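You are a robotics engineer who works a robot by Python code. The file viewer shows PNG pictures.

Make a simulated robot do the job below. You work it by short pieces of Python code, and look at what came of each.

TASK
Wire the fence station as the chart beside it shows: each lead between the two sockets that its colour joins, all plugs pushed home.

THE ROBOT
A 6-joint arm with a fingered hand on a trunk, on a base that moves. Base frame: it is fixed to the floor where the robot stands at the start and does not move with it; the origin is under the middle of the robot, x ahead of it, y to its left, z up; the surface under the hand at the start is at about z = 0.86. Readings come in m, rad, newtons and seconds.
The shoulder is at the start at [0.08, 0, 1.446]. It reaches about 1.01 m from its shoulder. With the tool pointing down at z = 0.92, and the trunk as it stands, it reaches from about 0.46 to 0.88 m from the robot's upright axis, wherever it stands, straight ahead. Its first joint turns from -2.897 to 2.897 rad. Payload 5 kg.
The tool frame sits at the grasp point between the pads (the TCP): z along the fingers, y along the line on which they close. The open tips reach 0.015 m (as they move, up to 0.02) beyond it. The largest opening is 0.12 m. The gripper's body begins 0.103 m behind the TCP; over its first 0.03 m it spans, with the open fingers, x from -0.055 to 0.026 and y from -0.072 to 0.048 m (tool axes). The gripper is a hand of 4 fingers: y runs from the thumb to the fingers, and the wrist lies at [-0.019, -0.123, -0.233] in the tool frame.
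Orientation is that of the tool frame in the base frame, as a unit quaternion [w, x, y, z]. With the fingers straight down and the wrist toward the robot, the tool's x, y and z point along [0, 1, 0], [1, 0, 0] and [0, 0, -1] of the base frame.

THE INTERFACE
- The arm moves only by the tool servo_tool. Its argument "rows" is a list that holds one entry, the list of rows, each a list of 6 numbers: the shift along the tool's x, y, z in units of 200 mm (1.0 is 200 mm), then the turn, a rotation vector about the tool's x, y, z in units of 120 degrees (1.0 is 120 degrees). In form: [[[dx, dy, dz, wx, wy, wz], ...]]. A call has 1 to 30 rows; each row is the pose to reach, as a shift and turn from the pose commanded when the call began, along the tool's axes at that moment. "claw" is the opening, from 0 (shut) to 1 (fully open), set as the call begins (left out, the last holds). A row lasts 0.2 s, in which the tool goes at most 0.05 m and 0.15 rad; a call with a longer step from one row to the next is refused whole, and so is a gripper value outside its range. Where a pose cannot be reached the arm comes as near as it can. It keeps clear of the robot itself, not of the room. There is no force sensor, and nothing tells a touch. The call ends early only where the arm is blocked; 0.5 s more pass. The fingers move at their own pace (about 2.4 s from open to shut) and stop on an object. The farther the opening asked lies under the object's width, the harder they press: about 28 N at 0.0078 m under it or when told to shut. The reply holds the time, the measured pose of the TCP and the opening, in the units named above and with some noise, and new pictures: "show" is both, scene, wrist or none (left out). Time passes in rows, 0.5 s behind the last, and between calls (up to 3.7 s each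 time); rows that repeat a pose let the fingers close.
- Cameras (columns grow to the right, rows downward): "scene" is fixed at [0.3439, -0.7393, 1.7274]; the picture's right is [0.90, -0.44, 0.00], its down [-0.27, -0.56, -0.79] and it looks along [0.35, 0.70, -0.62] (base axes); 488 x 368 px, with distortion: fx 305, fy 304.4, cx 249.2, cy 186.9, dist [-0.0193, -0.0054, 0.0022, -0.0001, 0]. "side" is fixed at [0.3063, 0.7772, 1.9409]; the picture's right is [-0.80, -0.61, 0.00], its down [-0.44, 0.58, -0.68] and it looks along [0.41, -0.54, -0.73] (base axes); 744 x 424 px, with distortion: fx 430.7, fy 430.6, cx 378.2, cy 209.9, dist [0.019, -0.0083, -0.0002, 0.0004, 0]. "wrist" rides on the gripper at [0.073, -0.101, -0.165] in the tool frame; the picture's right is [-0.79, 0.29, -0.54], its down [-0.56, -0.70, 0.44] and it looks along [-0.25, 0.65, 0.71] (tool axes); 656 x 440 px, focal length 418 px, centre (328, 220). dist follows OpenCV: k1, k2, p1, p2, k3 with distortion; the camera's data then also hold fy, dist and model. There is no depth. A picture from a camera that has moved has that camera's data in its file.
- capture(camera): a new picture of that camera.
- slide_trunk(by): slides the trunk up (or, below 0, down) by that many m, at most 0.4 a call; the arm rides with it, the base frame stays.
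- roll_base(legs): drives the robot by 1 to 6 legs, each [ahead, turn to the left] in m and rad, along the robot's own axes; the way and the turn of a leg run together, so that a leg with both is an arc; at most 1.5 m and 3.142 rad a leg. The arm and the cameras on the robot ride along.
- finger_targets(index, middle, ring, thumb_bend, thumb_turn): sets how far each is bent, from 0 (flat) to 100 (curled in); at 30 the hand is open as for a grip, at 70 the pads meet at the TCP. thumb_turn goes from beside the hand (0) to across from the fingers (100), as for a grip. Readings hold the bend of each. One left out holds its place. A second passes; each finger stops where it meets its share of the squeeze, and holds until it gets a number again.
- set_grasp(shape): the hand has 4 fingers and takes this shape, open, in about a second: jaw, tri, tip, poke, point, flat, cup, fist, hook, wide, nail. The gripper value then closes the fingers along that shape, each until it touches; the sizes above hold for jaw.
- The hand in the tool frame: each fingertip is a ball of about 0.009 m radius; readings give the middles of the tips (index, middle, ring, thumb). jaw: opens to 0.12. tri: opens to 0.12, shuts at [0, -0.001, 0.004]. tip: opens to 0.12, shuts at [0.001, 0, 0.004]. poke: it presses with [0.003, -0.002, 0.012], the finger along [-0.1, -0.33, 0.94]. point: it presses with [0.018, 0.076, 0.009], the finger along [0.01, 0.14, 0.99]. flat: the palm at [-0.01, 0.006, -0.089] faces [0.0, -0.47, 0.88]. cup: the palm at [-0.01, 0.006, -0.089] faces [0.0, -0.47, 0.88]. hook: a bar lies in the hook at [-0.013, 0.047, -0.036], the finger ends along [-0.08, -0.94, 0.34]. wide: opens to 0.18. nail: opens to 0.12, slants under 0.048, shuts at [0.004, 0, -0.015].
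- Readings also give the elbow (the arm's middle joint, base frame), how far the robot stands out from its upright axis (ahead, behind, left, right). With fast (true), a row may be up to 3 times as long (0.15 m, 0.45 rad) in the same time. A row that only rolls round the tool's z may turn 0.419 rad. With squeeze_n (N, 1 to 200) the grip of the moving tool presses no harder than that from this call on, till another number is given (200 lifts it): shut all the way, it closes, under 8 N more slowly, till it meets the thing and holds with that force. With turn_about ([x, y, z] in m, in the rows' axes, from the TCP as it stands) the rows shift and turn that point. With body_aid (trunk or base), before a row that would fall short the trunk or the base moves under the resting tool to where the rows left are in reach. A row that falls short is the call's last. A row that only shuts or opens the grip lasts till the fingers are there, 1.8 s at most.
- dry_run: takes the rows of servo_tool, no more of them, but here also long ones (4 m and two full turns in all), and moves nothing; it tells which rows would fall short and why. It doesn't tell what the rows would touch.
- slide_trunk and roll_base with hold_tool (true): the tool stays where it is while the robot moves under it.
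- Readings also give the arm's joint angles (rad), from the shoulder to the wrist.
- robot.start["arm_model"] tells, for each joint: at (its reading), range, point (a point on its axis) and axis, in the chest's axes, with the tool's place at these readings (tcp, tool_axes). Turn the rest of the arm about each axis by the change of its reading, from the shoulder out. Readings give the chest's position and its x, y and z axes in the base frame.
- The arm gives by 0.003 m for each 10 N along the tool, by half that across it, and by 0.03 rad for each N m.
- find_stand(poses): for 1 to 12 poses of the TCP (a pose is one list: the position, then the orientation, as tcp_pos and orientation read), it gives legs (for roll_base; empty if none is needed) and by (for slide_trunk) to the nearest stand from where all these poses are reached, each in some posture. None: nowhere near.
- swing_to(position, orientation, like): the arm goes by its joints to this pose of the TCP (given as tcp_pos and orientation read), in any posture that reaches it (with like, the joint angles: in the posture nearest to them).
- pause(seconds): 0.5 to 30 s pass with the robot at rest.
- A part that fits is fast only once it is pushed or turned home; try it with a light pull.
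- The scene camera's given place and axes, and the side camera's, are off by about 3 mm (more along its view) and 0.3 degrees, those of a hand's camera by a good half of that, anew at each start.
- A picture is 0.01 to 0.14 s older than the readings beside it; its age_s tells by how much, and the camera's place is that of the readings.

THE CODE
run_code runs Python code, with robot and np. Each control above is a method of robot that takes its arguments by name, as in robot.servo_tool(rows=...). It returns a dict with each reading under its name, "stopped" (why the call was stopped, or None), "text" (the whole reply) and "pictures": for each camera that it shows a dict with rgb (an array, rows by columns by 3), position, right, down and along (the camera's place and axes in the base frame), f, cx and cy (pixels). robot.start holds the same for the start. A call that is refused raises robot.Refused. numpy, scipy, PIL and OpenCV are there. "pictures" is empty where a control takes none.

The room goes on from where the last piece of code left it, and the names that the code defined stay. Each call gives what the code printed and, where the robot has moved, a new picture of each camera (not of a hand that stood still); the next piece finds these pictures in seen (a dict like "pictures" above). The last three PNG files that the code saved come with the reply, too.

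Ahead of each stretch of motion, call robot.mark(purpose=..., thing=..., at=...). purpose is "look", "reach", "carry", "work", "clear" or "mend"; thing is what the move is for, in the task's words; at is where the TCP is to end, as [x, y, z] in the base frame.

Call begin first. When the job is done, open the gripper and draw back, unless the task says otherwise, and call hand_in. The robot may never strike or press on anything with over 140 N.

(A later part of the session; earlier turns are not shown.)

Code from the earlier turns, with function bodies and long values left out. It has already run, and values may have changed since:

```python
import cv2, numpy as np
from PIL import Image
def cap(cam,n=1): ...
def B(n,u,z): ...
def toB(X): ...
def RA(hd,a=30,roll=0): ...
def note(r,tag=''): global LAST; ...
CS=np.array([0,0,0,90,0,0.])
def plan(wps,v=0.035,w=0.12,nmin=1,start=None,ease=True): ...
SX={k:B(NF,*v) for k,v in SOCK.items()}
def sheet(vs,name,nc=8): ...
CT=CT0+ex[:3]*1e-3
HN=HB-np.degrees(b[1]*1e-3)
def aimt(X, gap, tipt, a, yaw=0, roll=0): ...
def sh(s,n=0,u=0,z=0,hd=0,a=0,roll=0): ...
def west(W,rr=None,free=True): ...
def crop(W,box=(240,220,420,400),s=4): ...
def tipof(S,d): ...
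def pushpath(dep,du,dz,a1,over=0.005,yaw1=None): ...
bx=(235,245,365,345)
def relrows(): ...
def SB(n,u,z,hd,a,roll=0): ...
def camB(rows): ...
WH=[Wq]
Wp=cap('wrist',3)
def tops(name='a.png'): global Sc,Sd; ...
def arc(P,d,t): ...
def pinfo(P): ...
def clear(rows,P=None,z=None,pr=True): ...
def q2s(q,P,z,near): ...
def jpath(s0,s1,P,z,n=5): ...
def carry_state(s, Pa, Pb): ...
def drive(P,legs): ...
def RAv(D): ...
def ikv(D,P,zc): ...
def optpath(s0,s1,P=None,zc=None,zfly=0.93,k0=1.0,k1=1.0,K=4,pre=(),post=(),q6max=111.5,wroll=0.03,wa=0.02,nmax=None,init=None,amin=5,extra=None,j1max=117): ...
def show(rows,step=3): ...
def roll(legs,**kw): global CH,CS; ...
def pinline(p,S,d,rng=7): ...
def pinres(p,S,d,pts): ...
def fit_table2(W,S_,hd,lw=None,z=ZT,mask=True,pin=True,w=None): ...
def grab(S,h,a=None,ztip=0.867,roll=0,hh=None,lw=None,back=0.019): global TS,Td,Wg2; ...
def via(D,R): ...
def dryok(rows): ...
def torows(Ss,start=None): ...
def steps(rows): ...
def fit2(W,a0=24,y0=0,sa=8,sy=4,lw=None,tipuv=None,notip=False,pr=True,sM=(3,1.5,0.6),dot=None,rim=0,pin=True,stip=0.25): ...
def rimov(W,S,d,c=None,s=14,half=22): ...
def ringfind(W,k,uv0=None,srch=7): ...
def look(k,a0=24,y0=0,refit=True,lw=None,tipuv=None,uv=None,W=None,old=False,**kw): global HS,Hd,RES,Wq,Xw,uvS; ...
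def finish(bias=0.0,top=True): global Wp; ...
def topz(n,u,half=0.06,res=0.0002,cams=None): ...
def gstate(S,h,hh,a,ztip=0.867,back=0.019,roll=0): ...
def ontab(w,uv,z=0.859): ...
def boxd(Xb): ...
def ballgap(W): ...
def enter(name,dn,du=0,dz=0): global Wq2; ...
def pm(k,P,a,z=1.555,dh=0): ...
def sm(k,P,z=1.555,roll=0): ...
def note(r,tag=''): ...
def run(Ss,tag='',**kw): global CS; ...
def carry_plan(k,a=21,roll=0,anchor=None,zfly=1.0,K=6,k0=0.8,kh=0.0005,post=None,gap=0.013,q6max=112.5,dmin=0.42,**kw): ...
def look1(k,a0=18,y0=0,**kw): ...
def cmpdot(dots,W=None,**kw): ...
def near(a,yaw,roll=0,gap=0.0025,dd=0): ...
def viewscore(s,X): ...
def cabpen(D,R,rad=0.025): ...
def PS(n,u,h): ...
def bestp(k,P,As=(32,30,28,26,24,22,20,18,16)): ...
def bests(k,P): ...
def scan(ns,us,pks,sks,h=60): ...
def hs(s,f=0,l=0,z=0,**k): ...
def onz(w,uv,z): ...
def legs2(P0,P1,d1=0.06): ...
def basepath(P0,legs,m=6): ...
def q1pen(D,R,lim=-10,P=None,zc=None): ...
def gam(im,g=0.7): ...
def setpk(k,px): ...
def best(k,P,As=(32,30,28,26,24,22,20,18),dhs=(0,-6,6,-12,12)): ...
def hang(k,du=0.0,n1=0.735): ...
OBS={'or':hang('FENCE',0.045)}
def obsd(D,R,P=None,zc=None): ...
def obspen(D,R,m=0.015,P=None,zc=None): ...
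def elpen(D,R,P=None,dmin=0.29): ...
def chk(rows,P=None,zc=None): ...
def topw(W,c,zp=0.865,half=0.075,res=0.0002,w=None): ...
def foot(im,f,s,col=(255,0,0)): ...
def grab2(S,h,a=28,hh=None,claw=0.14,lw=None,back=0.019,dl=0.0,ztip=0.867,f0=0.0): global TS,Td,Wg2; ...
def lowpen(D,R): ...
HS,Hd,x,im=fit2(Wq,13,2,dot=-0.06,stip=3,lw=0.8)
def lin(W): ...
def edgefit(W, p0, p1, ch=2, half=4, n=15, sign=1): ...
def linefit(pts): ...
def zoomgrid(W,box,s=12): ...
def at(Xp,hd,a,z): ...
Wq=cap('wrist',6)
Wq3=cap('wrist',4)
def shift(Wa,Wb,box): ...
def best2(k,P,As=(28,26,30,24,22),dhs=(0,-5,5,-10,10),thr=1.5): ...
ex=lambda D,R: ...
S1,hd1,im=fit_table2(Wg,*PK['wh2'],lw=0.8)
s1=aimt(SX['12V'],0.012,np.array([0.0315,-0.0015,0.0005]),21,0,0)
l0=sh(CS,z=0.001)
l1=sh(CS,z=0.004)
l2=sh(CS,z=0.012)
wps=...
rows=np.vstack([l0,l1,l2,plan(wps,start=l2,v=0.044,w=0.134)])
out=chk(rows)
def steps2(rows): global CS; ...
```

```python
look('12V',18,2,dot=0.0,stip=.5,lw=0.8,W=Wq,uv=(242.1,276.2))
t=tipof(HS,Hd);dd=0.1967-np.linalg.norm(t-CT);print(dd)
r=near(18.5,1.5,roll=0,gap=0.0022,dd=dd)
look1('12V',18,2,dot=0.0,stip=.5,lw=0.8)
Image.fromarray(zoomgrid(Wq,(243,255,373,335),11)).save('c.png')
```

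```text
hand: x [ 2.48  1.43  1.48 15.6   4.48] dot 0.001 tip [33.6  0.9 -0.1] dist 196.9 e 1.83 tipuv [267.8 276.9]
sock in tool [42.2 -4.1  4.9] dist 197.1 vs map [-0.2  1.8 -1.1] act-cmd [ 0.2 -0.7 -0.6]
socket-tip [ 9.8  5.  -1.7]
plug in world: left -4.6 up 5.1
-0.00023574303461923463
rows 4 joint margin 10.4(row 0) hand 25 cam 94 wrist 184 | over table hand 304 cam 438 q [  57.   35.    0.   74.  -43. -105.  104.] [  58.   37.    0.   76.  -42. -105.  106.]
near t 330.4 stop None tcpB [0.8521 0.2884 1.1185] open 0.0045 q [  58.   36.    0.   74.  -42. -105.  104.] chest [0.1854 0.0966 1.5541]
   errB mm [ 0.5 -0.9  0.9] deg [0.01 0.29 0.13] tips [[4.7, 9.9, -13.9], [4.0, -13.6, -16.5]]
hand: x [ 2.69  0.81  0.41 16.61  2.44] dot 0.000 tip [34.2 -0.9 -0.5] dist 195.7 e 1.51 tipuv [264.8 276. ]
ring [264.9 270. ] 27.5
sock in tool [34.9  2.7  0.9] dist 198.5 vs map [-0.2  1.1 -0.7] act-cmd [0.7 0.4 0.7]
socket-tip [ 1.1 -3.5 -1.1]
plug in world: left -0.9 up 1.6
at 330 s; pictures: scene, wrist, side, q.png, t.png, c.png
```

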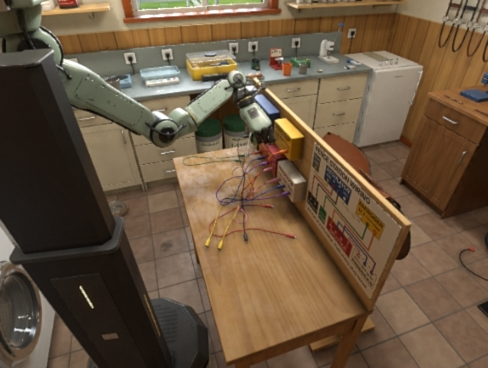

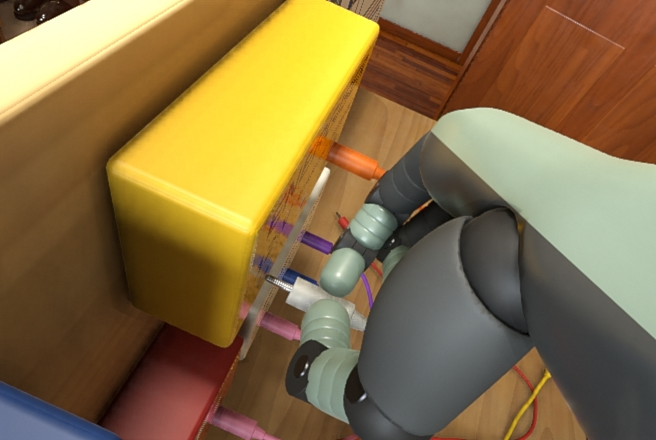

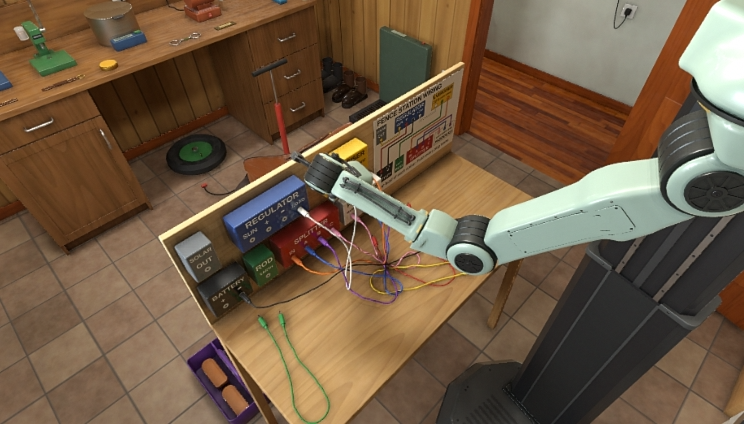

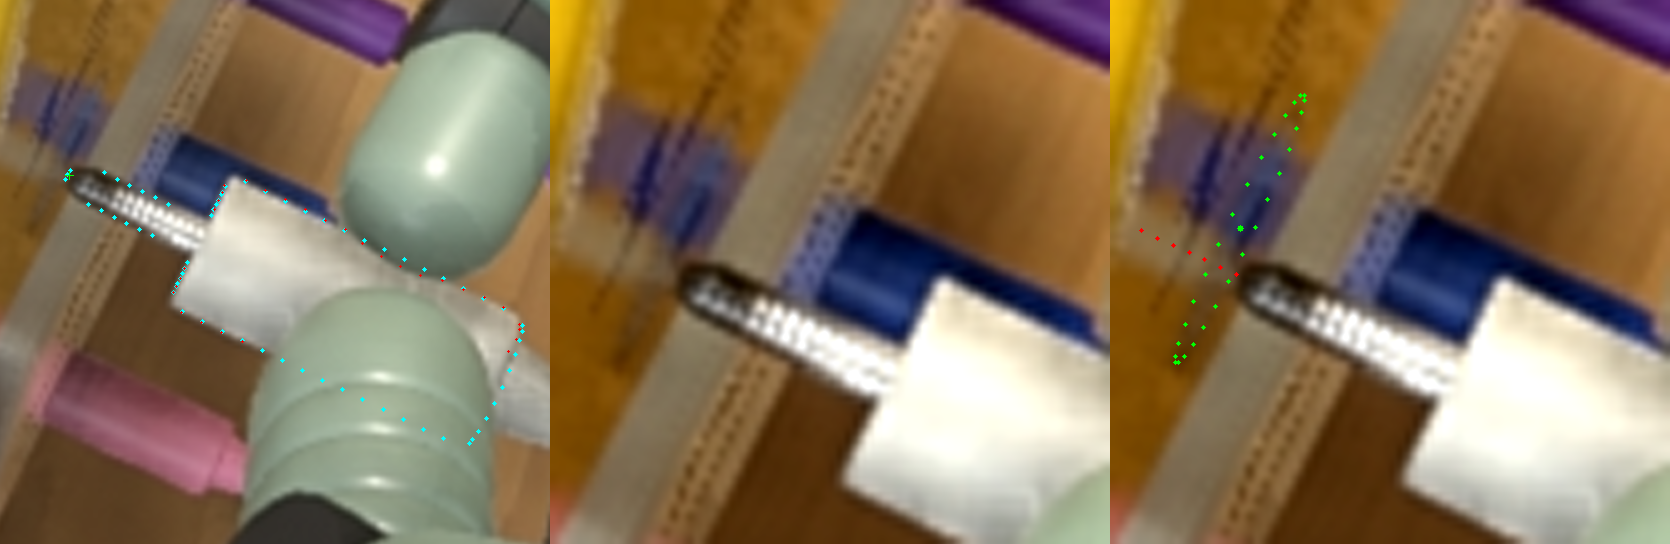

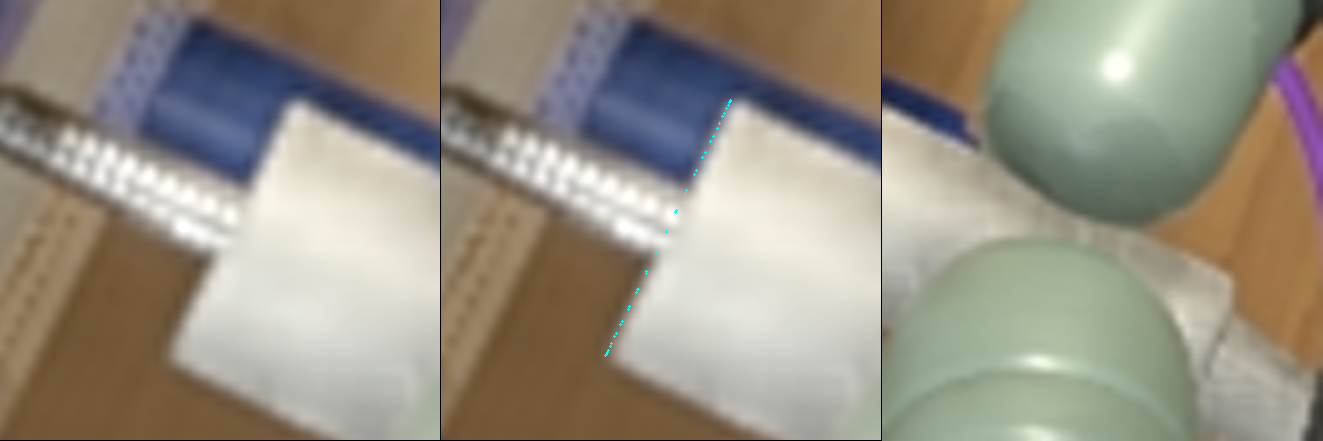

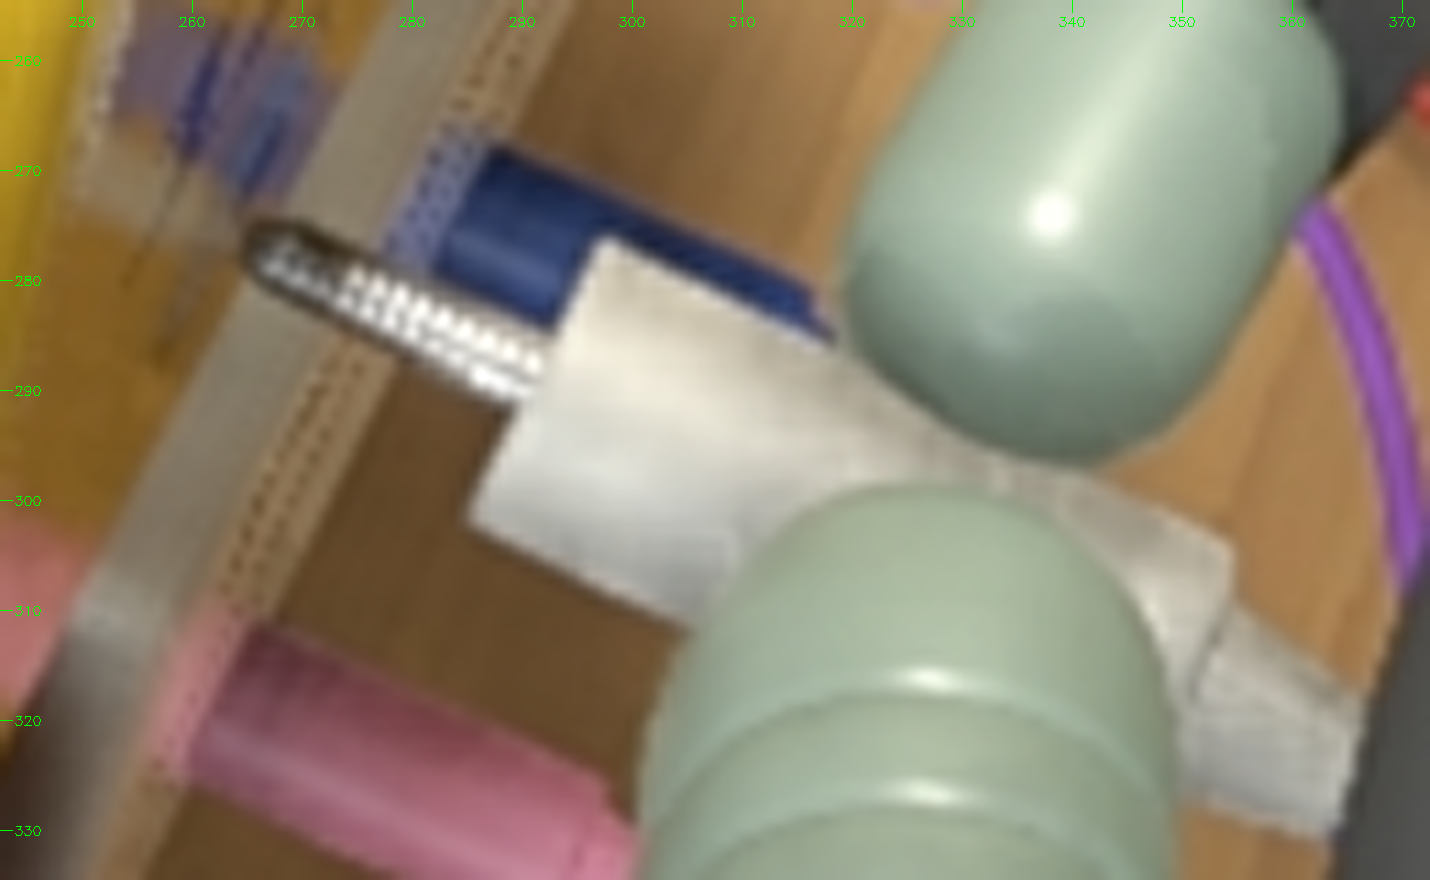

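```python
name='white lead, second plug, into ENERGISER 12 V'
robot.mark(purpose='work',thing=name,at=sh(CS,n=0.016)[:3].tolist())
du,dz,dn=-0.0025,0.0003,0.0043
r=run([sh(CS,n=-0.0003,u=du,z=dz),sh(CS,n=0.0,u=du,z=dz),sh(CS,n=dn*0.3,u=du,z=dz),sh(CS,n=dn*0.65,u=du,z=dz),sh(CS,n=dn,u=du,z=dz)],'enter')
cap('wrist');Wq2=cap('wrist',4);sheet([crop(Wq,bx,6),crop(Wq2,bx,6)],'q.png');w=west(Wq2);print('act-cmd',(toB(w['tcp']-CS[:3])*1e3).round(1))
```

```text
enter t 331.9 stop None tcpB [0.8531 0.2838 1.1173] open 0.0041 q [  58.   37.    0.   74.  -42. -104.  104.] chest [0.1848 0.0975 1.5544]
   errB mm [-2.8 -3.  -0.6] deg [-0.09  0.17  0.12] tips [[4.7, 9.9, -13.9], [4.1, -12.5, -17.8]]
act-cmd [-1.7 -0.5 -0.1]
at 332 s; pictures: scene, wrist, side, q.png
```

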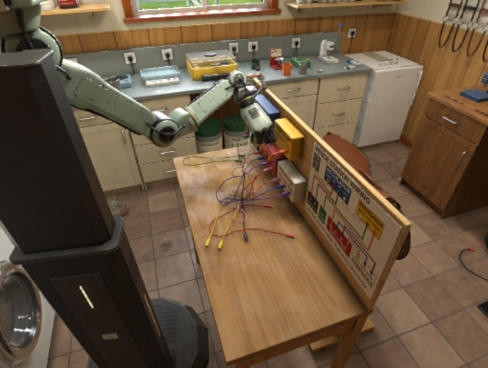

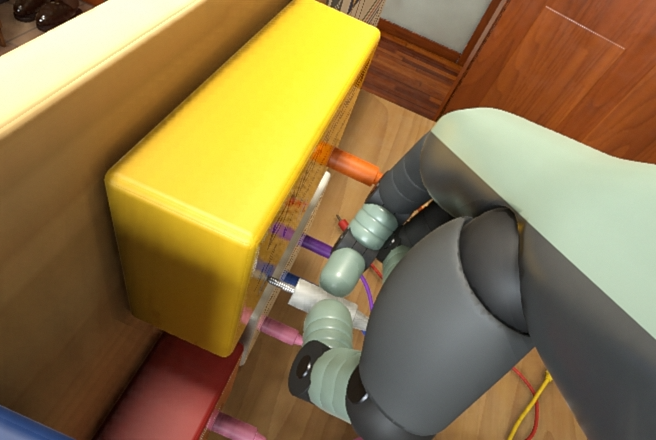

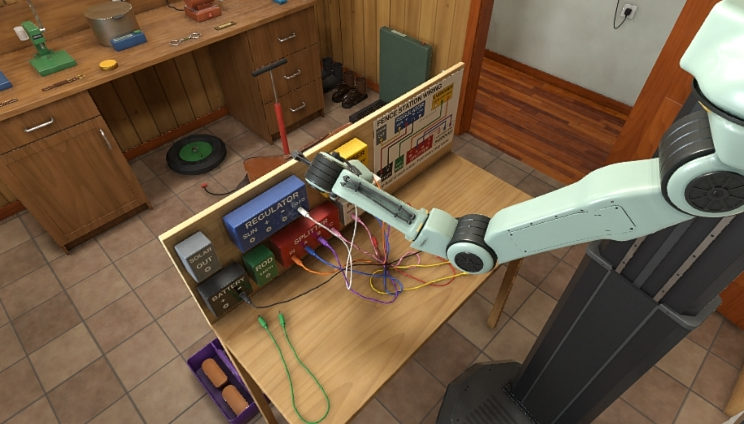

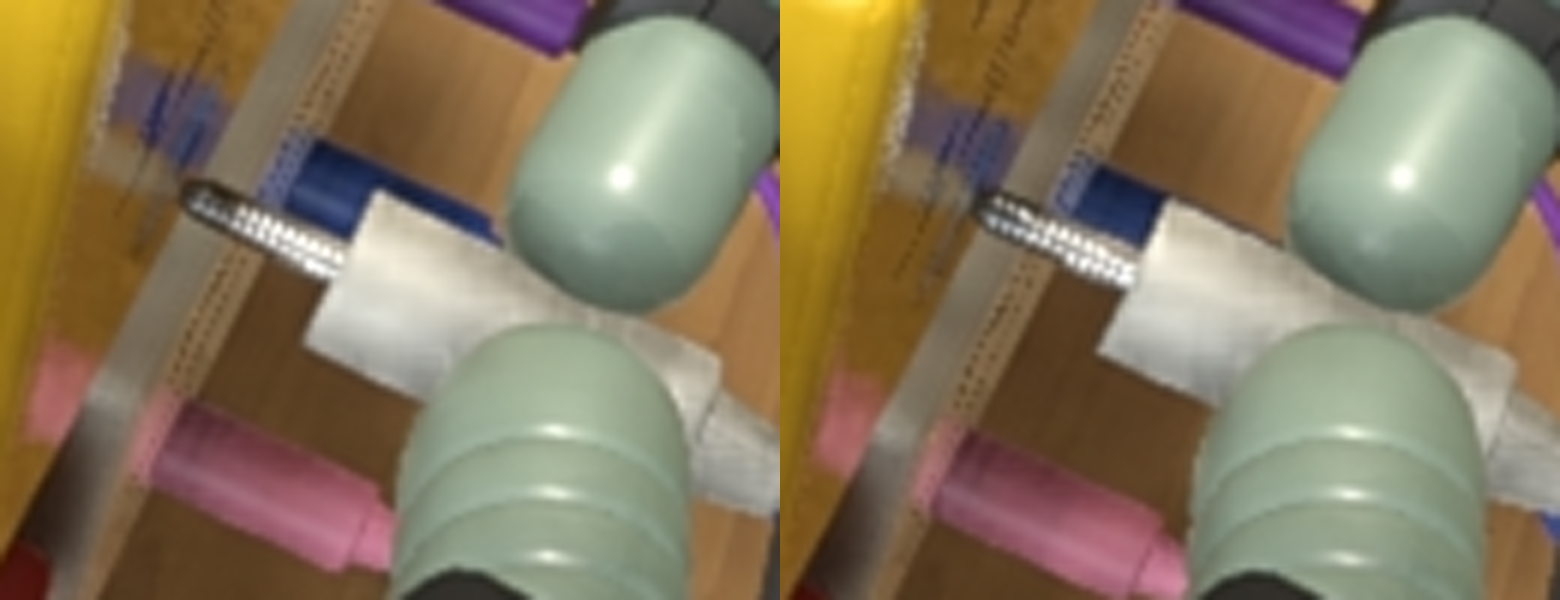

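```python
def isect(a,b):
    (c1,d1,_),(c2,d2,_)=a,b;t=np.linalg.solve(np.c_[d1,-d2],c2-c1);return c1+t[0]*d1
def sizes(W,ft,fb,rt,ch=2,sg=1,vis=None):
    ft,fb,rt=map(lambda v:np.array(v,float),(ft,fb,rt));d=(rt-ft)/np.linalg.norm(rt-ft);e=(fb-ft)/np.linalg.norm(fb-ft)
    for it in range(2):
        top1=edgefit(W,ft+3*d,ft+14*d,ch,2.5,8,sg);top2=edgefit(W,rt-10*d,rt-2.5*d,ch,2.5,6,sg);top=linefit(np.vstack([top1,top2]))
        bot=edgefit(W,fb+3*d,fb+15*d,ch,2.5,8,-sg)
        f1=edgefit(W,ft+2.5*e,ft+8*e,ch,2.5,5,-sg);f2=edgefit(W,fb-8*e,fb-2.5*e,ch,2.5,5,-sg)
        d=top[1];nn=np.array([-d[1],d[0]])
        rr=edgefit(W,rt+1.8*nn,rt+4.2*nn,ch,2.5,4,sg)
        s1_=((f1-top[0])@d).mean();s2_=((f2-top[0])@d).mean();sr=((rr-top[0])@d).mean();wd=((bot-top[0])@nn).mean()
        ft=top[0]+s1_*d;rt=top[0]+sr*d;fb=top[0]+s2_*d+wd*nn;e=(fb-ft)/np.linalg.norm(fb-ft)
    print('len %.2f (front offs %.2f) width %.2f slope %.1f'%(sr-(s1_+s2_)/2,s2_-s1_,wd,np.degrees(np.arctan2(d[1],d[0]))),ft.round(1),fb.round(1),rt.round(1))
    if vis is not None:
        im=crop(W,(270,262,375,335),10).copy()
        for P_ in(top1,top2,bot,f1,f2,rr):
            for q in P_: cv2.circle(im,(int((q[0]-270+.5)*10),int((q[1]-262+.5)*10)),2,(255,0,0),-1)
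        vis.append(im)
vis=[];print(len(WH))
Wq2=cap('wrist',6)
sizes(WH[-3],(301.5,278.7),(290.3,305.8),(360.5,304),vis=vis)
sizes(WH[-2],(297.6,275),(285.3,301.3),(355.6,303.2),vis=vis)
sizes(WH[-1],(297.5,275.9),(285,302),(354.8,304),vis=vis)
sizes(Wq2,(299.5,277),(287.5,303),(356.8,303.3),vis=vis)
sheet(vis,'c.png',2)
```

```text
20
len 65.08 (front offs 0.22) width 29.09 slope 22.9 [301.7 279. ] [290.6 305.9] [361.7 304.4]
len 64.86 (front offs 0.09) width 28.63 slope 25.5 [297.7 275.2] [285.5 301.1] [356.3 303.1]
len 65.10 (front offs -0.13) width 28.83 slope 25.9 [297.3 276. ] [284.6 301.9] [355.8 304.5]
len 64.81 (front offs -0.03) width 28.46 slope 24.8 [299.3 277.6] [287.3 303.4] [358.1 304.7]
at 332 s; pictures: none, as the robot has not moved
```

```python
Wq=Wq2
robot.mark(purpose='mend',thing=name,at=sh(CS,n=0.012)[:3].tolist())
du,dz=0.0008,0.0014
r=run([sh(CS,n=-0.0038),sh(CS,n=-0.004,u=du,z=dz),sh(CS,n=-0.003,u=du,z=dz),sh(CS,n=-0.0012,u=du,z=dz),sh(CS,n=0.0005,u=du,z=dz)],'enter')
cap('wrist');Wq2=cap('wrist',4);sheet([crop(Wq,bx,6),crop(Wq2,bx,6)],'q.png');w=west(Wq2);print('act-cmd',(toB(w['tcp']-CS[:3])*1e3).round(1))
```

```text
enter t 333.4 stop None tcpB [0.8565 0.2852 1.1194] open 0.0032 q [  58.   37.    0.   73.  -42. -104.  104.] chest [0.1849 0.097  1.554 ]
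   errB mm [ 0.1 -2.4  0.1] deg [0.04 0.18 0.02] tips [[6.2, 10.2, -13.8], [3.9, -14.4, -17.2]]
act-cmd [ 0.2 -0.2  0.6]
at 333 s; pictures: scene, wrist, side, q.png
```

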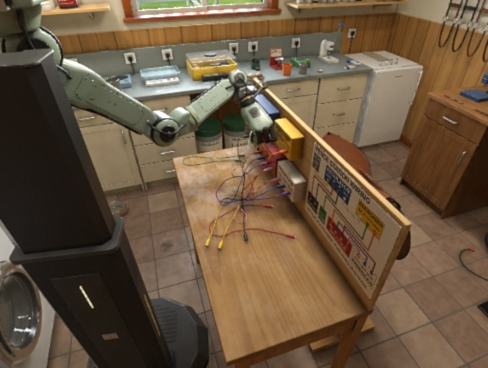

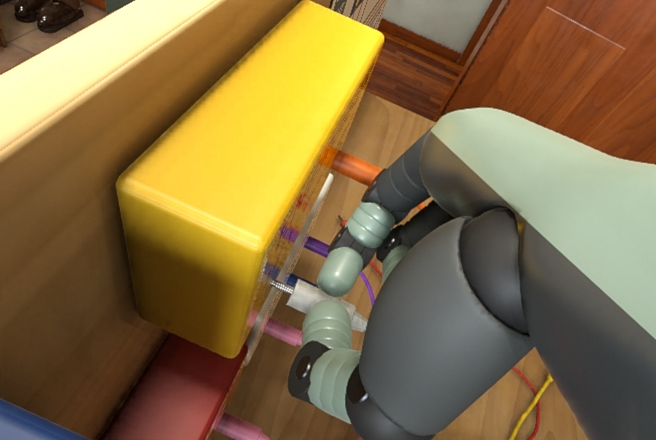

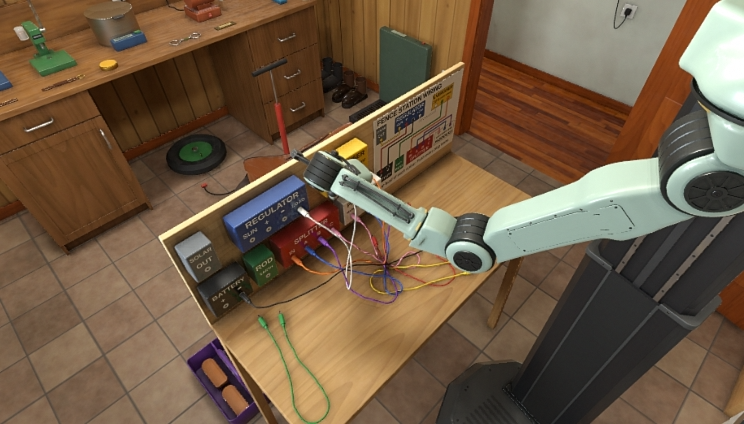

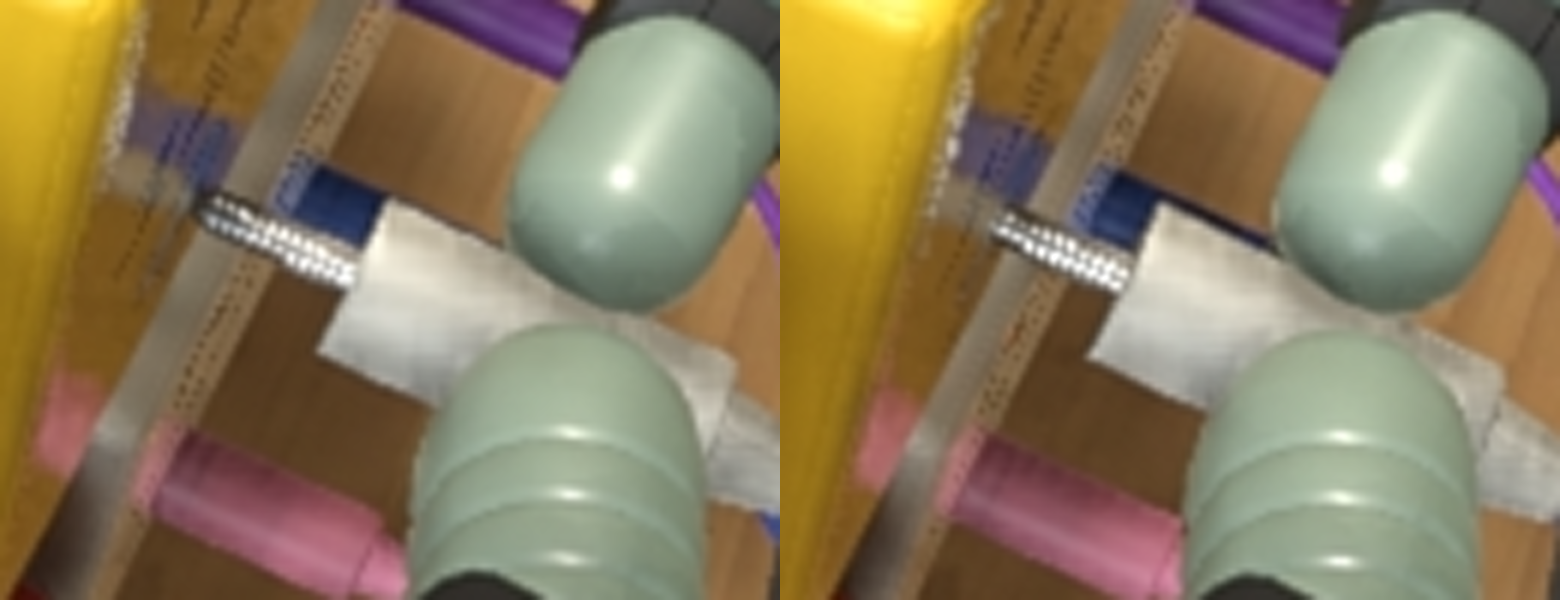

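```python
def push2(dep,du,dz,a1,over=0.0075,yaw1=None,**kw):
    global Wq3
    rows=pushpath(dep,du,dz,a1,over=over,yaw1=yaw1);assert clear(rows)[:,0].min()>0.7;camB(rows)
    r=run(rows,'push',**kw)
    cap('wrist');Wq3=cap('wrist',4)
    sheet([crop(Wq2,(250,250,380,350),6),crop(Wq3,(250,250,380,350),6)],'q.png')
robot.mark(purpose='work',thing=name,at=sh(CS,n=0.012)[:3].tolist())
push2(0.0027,0.0,0.0007,22.5,over=0.0075,claw=0.0,squeeze_n=29)
```

```text
rows 6 joint margin 11.2(row 0) hand 2 cam 89 wrist 174 | over table hand 303 cam 440 q [  58.   37.    0.   71.  -43. -104.  105.] [  58.   38.    0.   73.  -42. -100.  107.]
cam n max 0.878 at [0.878  0.3876 1.3003]
push t 335.1 stop None tcpB [0.8698 0.286  1.1202] open 0.0041 q [  58.   37.    0.   72.  -43. -100.  107.] chest [0.1829 0.0964 1.5548]
   errB mm [-5.6 -1.6  0.1] deg [-0.29  0.2  -0.2 ] tips [[4.5, 10.0, -13.8], [1.7, -13.7, -17.5]]
at 335 s; pictures: scene, wrist, side, q.png
```

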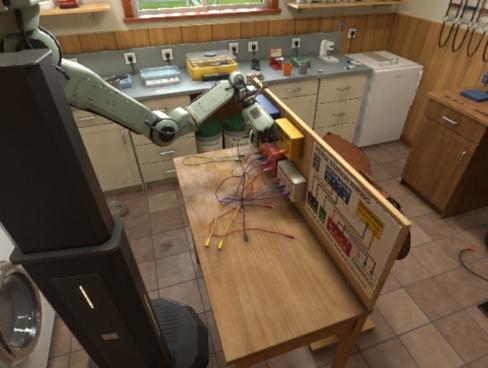

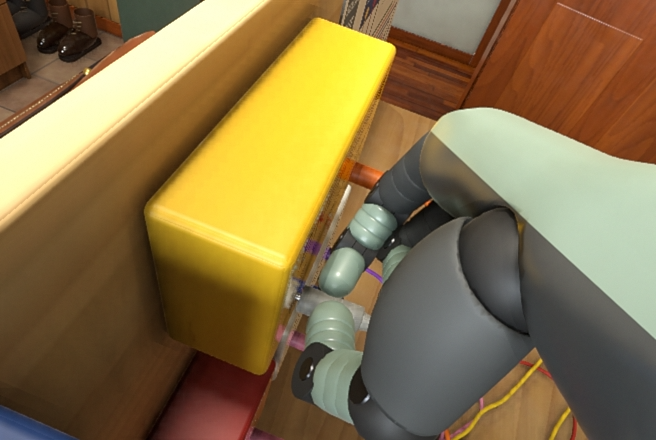

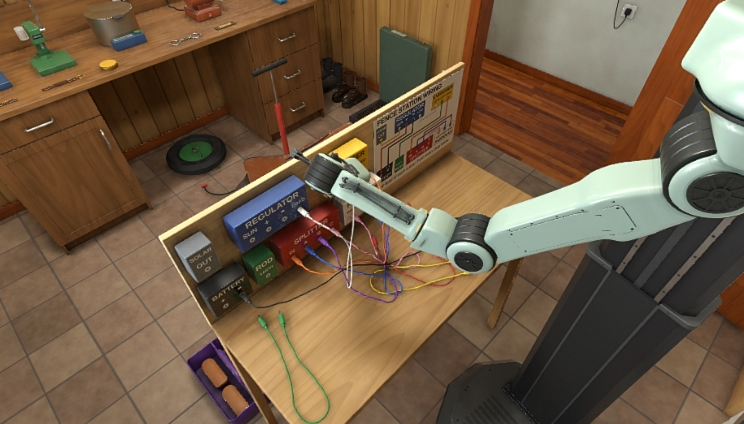

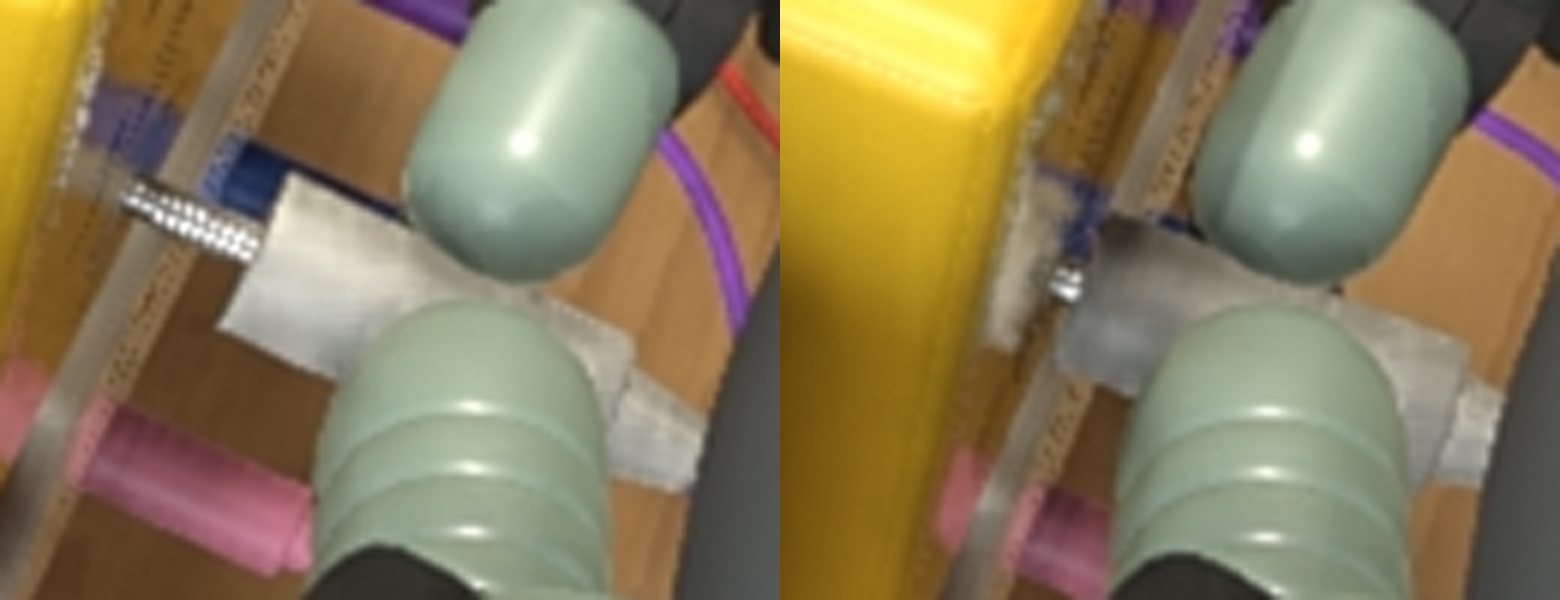

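```python
Wq2=Wq3
rows=np.array([sh(CS,z=-0.0004),sh(CS,n=0.001,z=-0.0006),sh(CS,n=0.003,z=-0.0006),sh(CS,n=0.0045,z=-0.0006)])
r=run(rows,'push');cap('wrist');Wq3=cap('wrist',4)
sheet([gam(crop(Wq2,(270,255,390,345),6)),gam(crop(Wq3,(270,255,390,345),6))],'q.png')
```

```text
push t 335.9 stop None tcpB [0.8713 0.2857 1.1227] open 0.0041 q [  58.   37.    0.   71.  -43. -100.  107.] chest [0.1799 0.0964 1.5538]
   errB mm [-8.7 -1.8  3.2] deg [-0.29  0.2  -0.2 ] tips [[4.5, 10.0, -13.8], [1.7, -13.7, -17.5]]
at 336 s; pictures: scene, wrist, side, q.png
```

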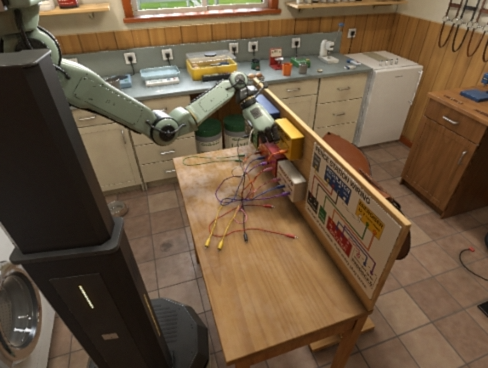

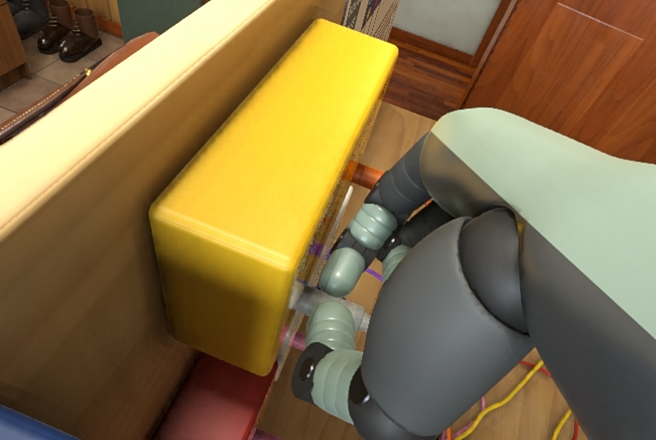

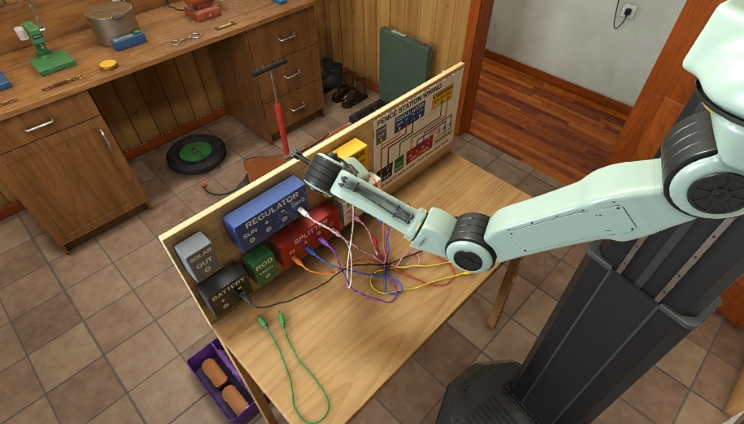

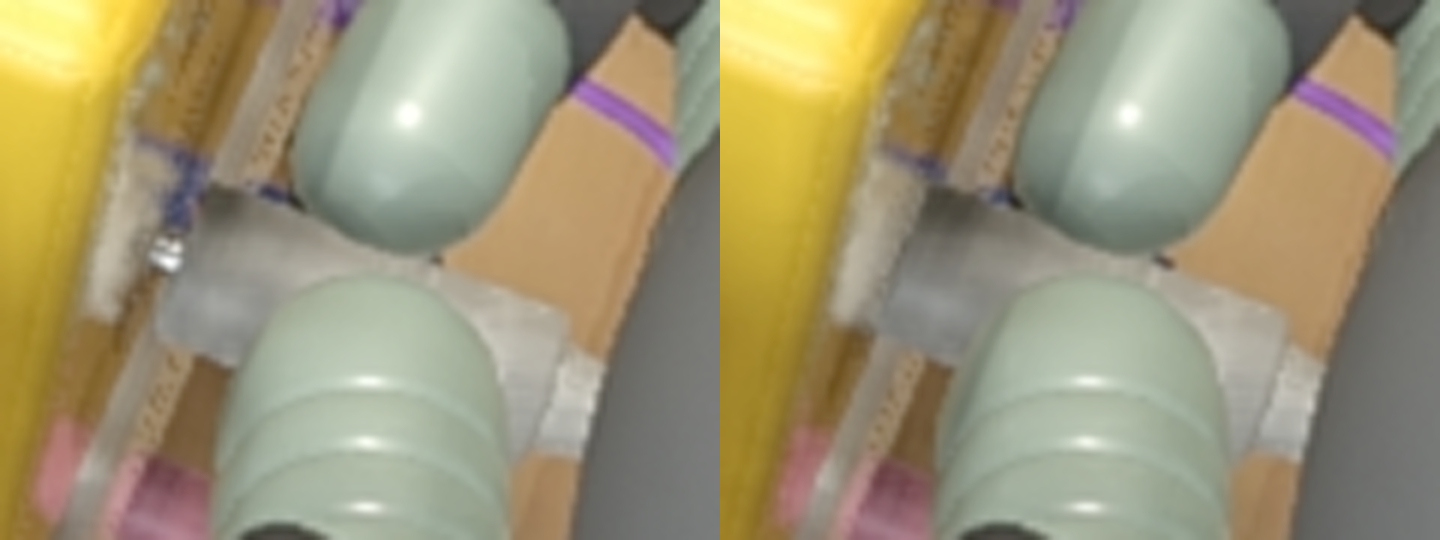

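```python
finish(0.0,top=True)
sheet([gam(crop(Wq3,(270,255,390,345),6)),gam(crop(Wp,(270,255,390,345),6))],'q.png')
```

```text
pull t 337.2 stop None tcpB [0.8685 0.2848 1.12  ] open 0.0049 q [  58.   36.    0.   74.  -43. -101.  107.] chest [0.1866 0.0974 1.5548]
   errB mm [ 1.7 -2.8  0.5] deg [-0.18  0.2  -0.17] tips [[5.1, 10.1, -14.6], [4.7, -15.5, -16.3]]
at 337 s; pictures: scene, wrist, side, a.png, q.png
```

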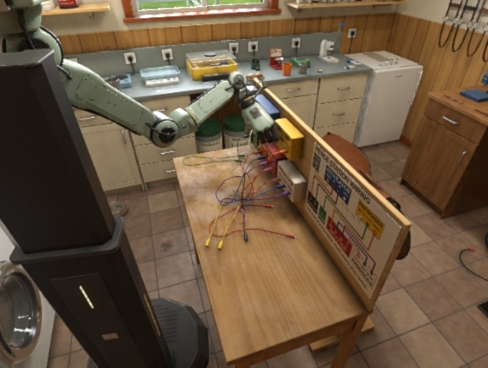

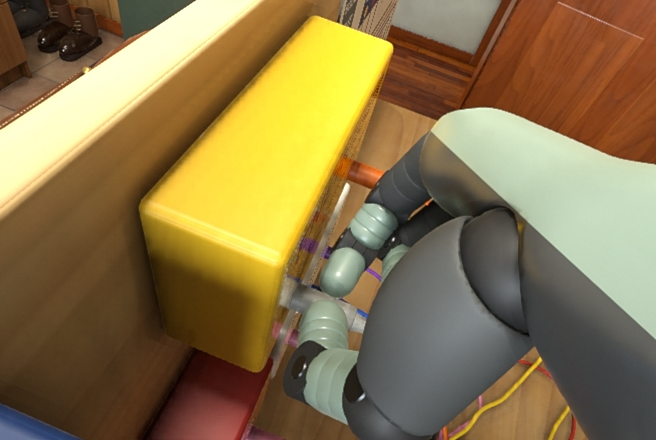

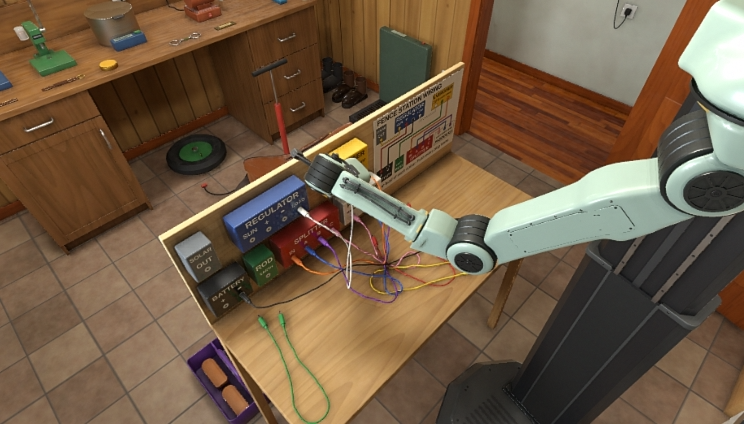

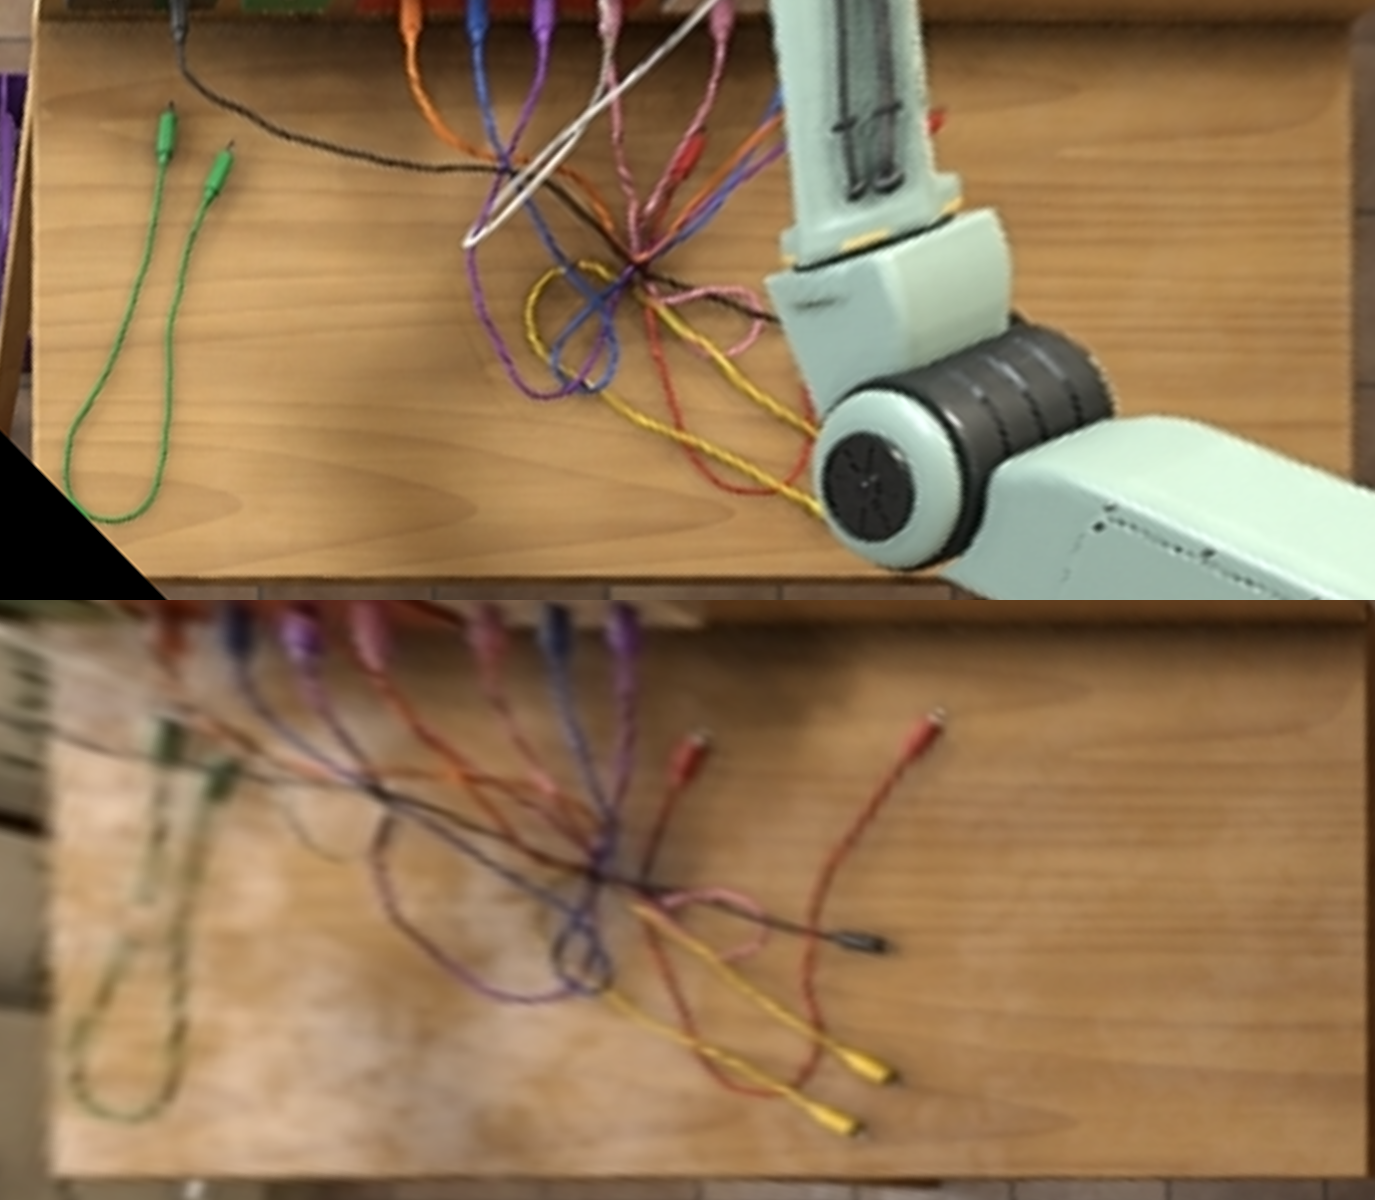

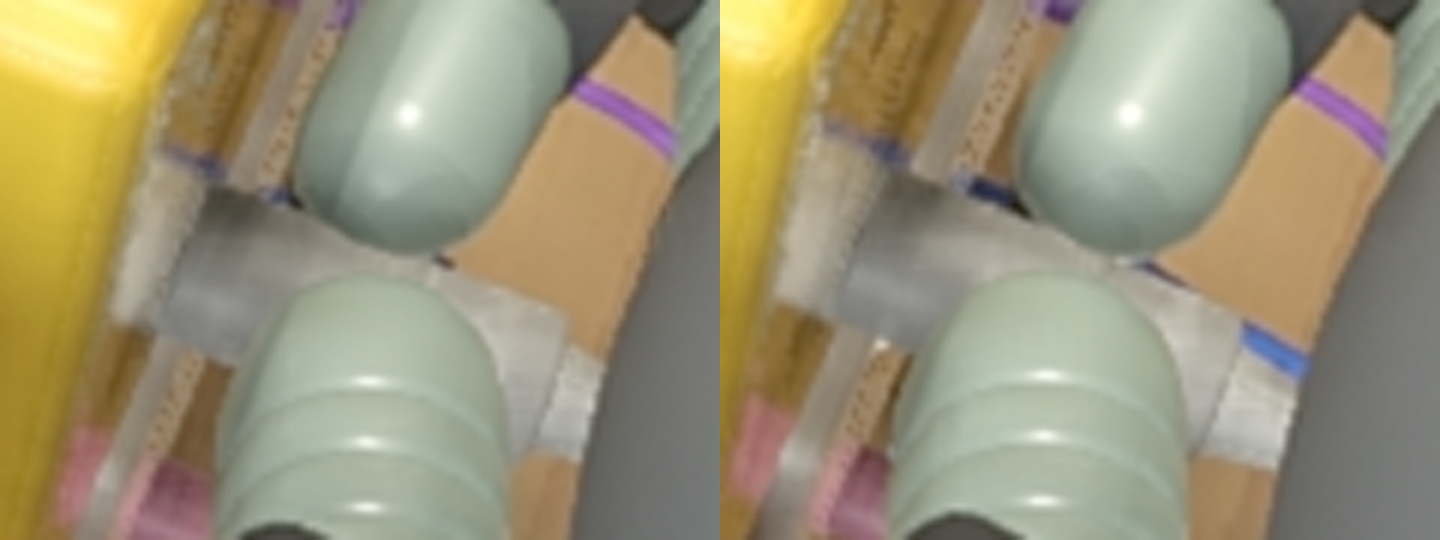

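```python
OBS['wh']=hang('LOAD',-0.02,0.755);OBS['wh2']=hang('12V',0.06,0.755)
OBS['bk']=[B(0.86,0.625,0.969),B(0.84,0.625,0.969),B(0.815,0.61,0.955),B(0.803,0.585,0.943),B(0.796,0.559,0.935),B(0.79,0.52,0.925),B(0.787,0.48,0.918),B(0.787,0.447,0.915)]
Pn=np.array(LAST['robot x, y, heading']);legs=[[0.235,0.0]];P1=drive(Pn,legs);print(pinfo(P1))
for z in (1.50,1.485,1.47,1.455):
    print(z,[(k,a,round(pm(k,P1,a,z,dh),1)) for k,dh in(('gr2',0),('gr1',0)) for a in(28,31)],[(k,round(sm(k,P1,z,0),1)) for k in('ROD','EARTH')])
rel=relrows();sA=SB(0.685,0.365,1.035,HN-12,28)
rowsA=np.vstack([rel,plan([sh(CS,n=-0.07,z=0.012),SB(0.71,0.32,1.10,HN-4,25),sA],start=rel[-1],v=0.04,w=0.13)])
oA=chk(rowsA);print(dryok(rowsA))
fs=np.linspace(0,1,8);ride=np.array([carry_state(sA,Pn,arc(Pn,legs[0][0]*f,0)) for f in fs]);Rr=np.array([RA(*s[3:]) for s in ride])
print('ride gaps',[round(float(obsd(ride[i:i+1],Rr[i:i+1],arc(Pn,legs[0][0]*f,0),1.554)[0])*1e3) for i,f in enumerate(fs)],toB(ride[-1][:3]))
```

```text
base n0.226 u0.329 sh n0.239 u0.408 hdrel 81
1.5 [('gr2', 28, np.float64(-8.7)), ('gr2', 31, np.float64(-8.8)), ('gr1', 28, np.float64(-4.0)), ('gr1', 31, np.float64(-2.6))] [('ROD', np.float64(16.4)), ('EARTH', np.float64(13.6))]
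1.485 [('gr2', 28, np.float64(0.1)), ('gr2', 31, np.float64(0.2)), ('gr1', 28, np.float64(4.9)), ('gr1', 31, np.float64(6.5))] [('ROD', np.float64(14.6)), ('EARTH', np.float64(11.9))]
1.47 [('gr2', 28, np.float64(8.7)), ('gr2', 31, np.float64(7.2)), ('gr1', 28, np.float64(13.6)), ('gr1', 31, np.float64(15.3))] [('ROD', np.float64(12.9)), ('EARTH', np.float64(10.1))]
1.455 [('gr2', 28, np.float64(12.7)), ('gr2', 31, np.float64(10.3)), ('gr1', 28, np.float64(22.0)), ('gr1', 31, np.float64(22.9))] [('ROD', np.float64(11.2)), ('EARTH', np.float64(8.4))]
rows 11 joint margin -0.2(row 9) hand 13 cam 96 wrist 181 | over table hand 210 cam 356 q [  39.   19.    0.   74.  -48. -115.  104.] [  58.   36.    0.   96.  -43. -101.  136.]
cord gap mm [8, 8, 14, 11, 25, 26, 46, 51, 63, 63, 61]
margins [14, 13, 11, 9, 6, 4, 2, 0, 0, 0, 0] steps [0.034 0.058]
True
ride gaps [61, 58, 57, 67, 87, 108, 125, 120] [0.7243 0.5967 1.035 ]
at 337 s; pictures: scene, wrist, side
```

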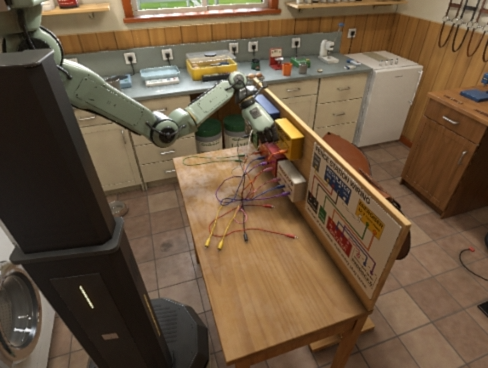

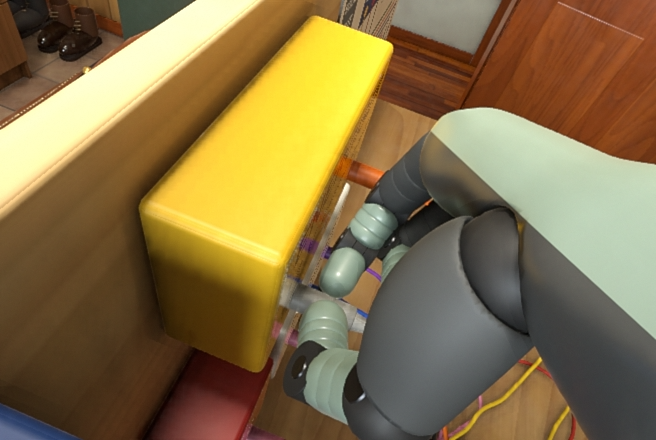

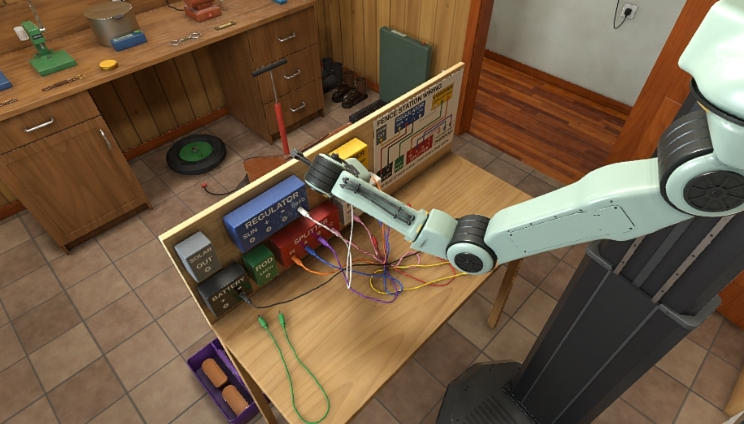

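```python
import inspect
tops()
```

```text
at 337 s; pictures: a.png
```

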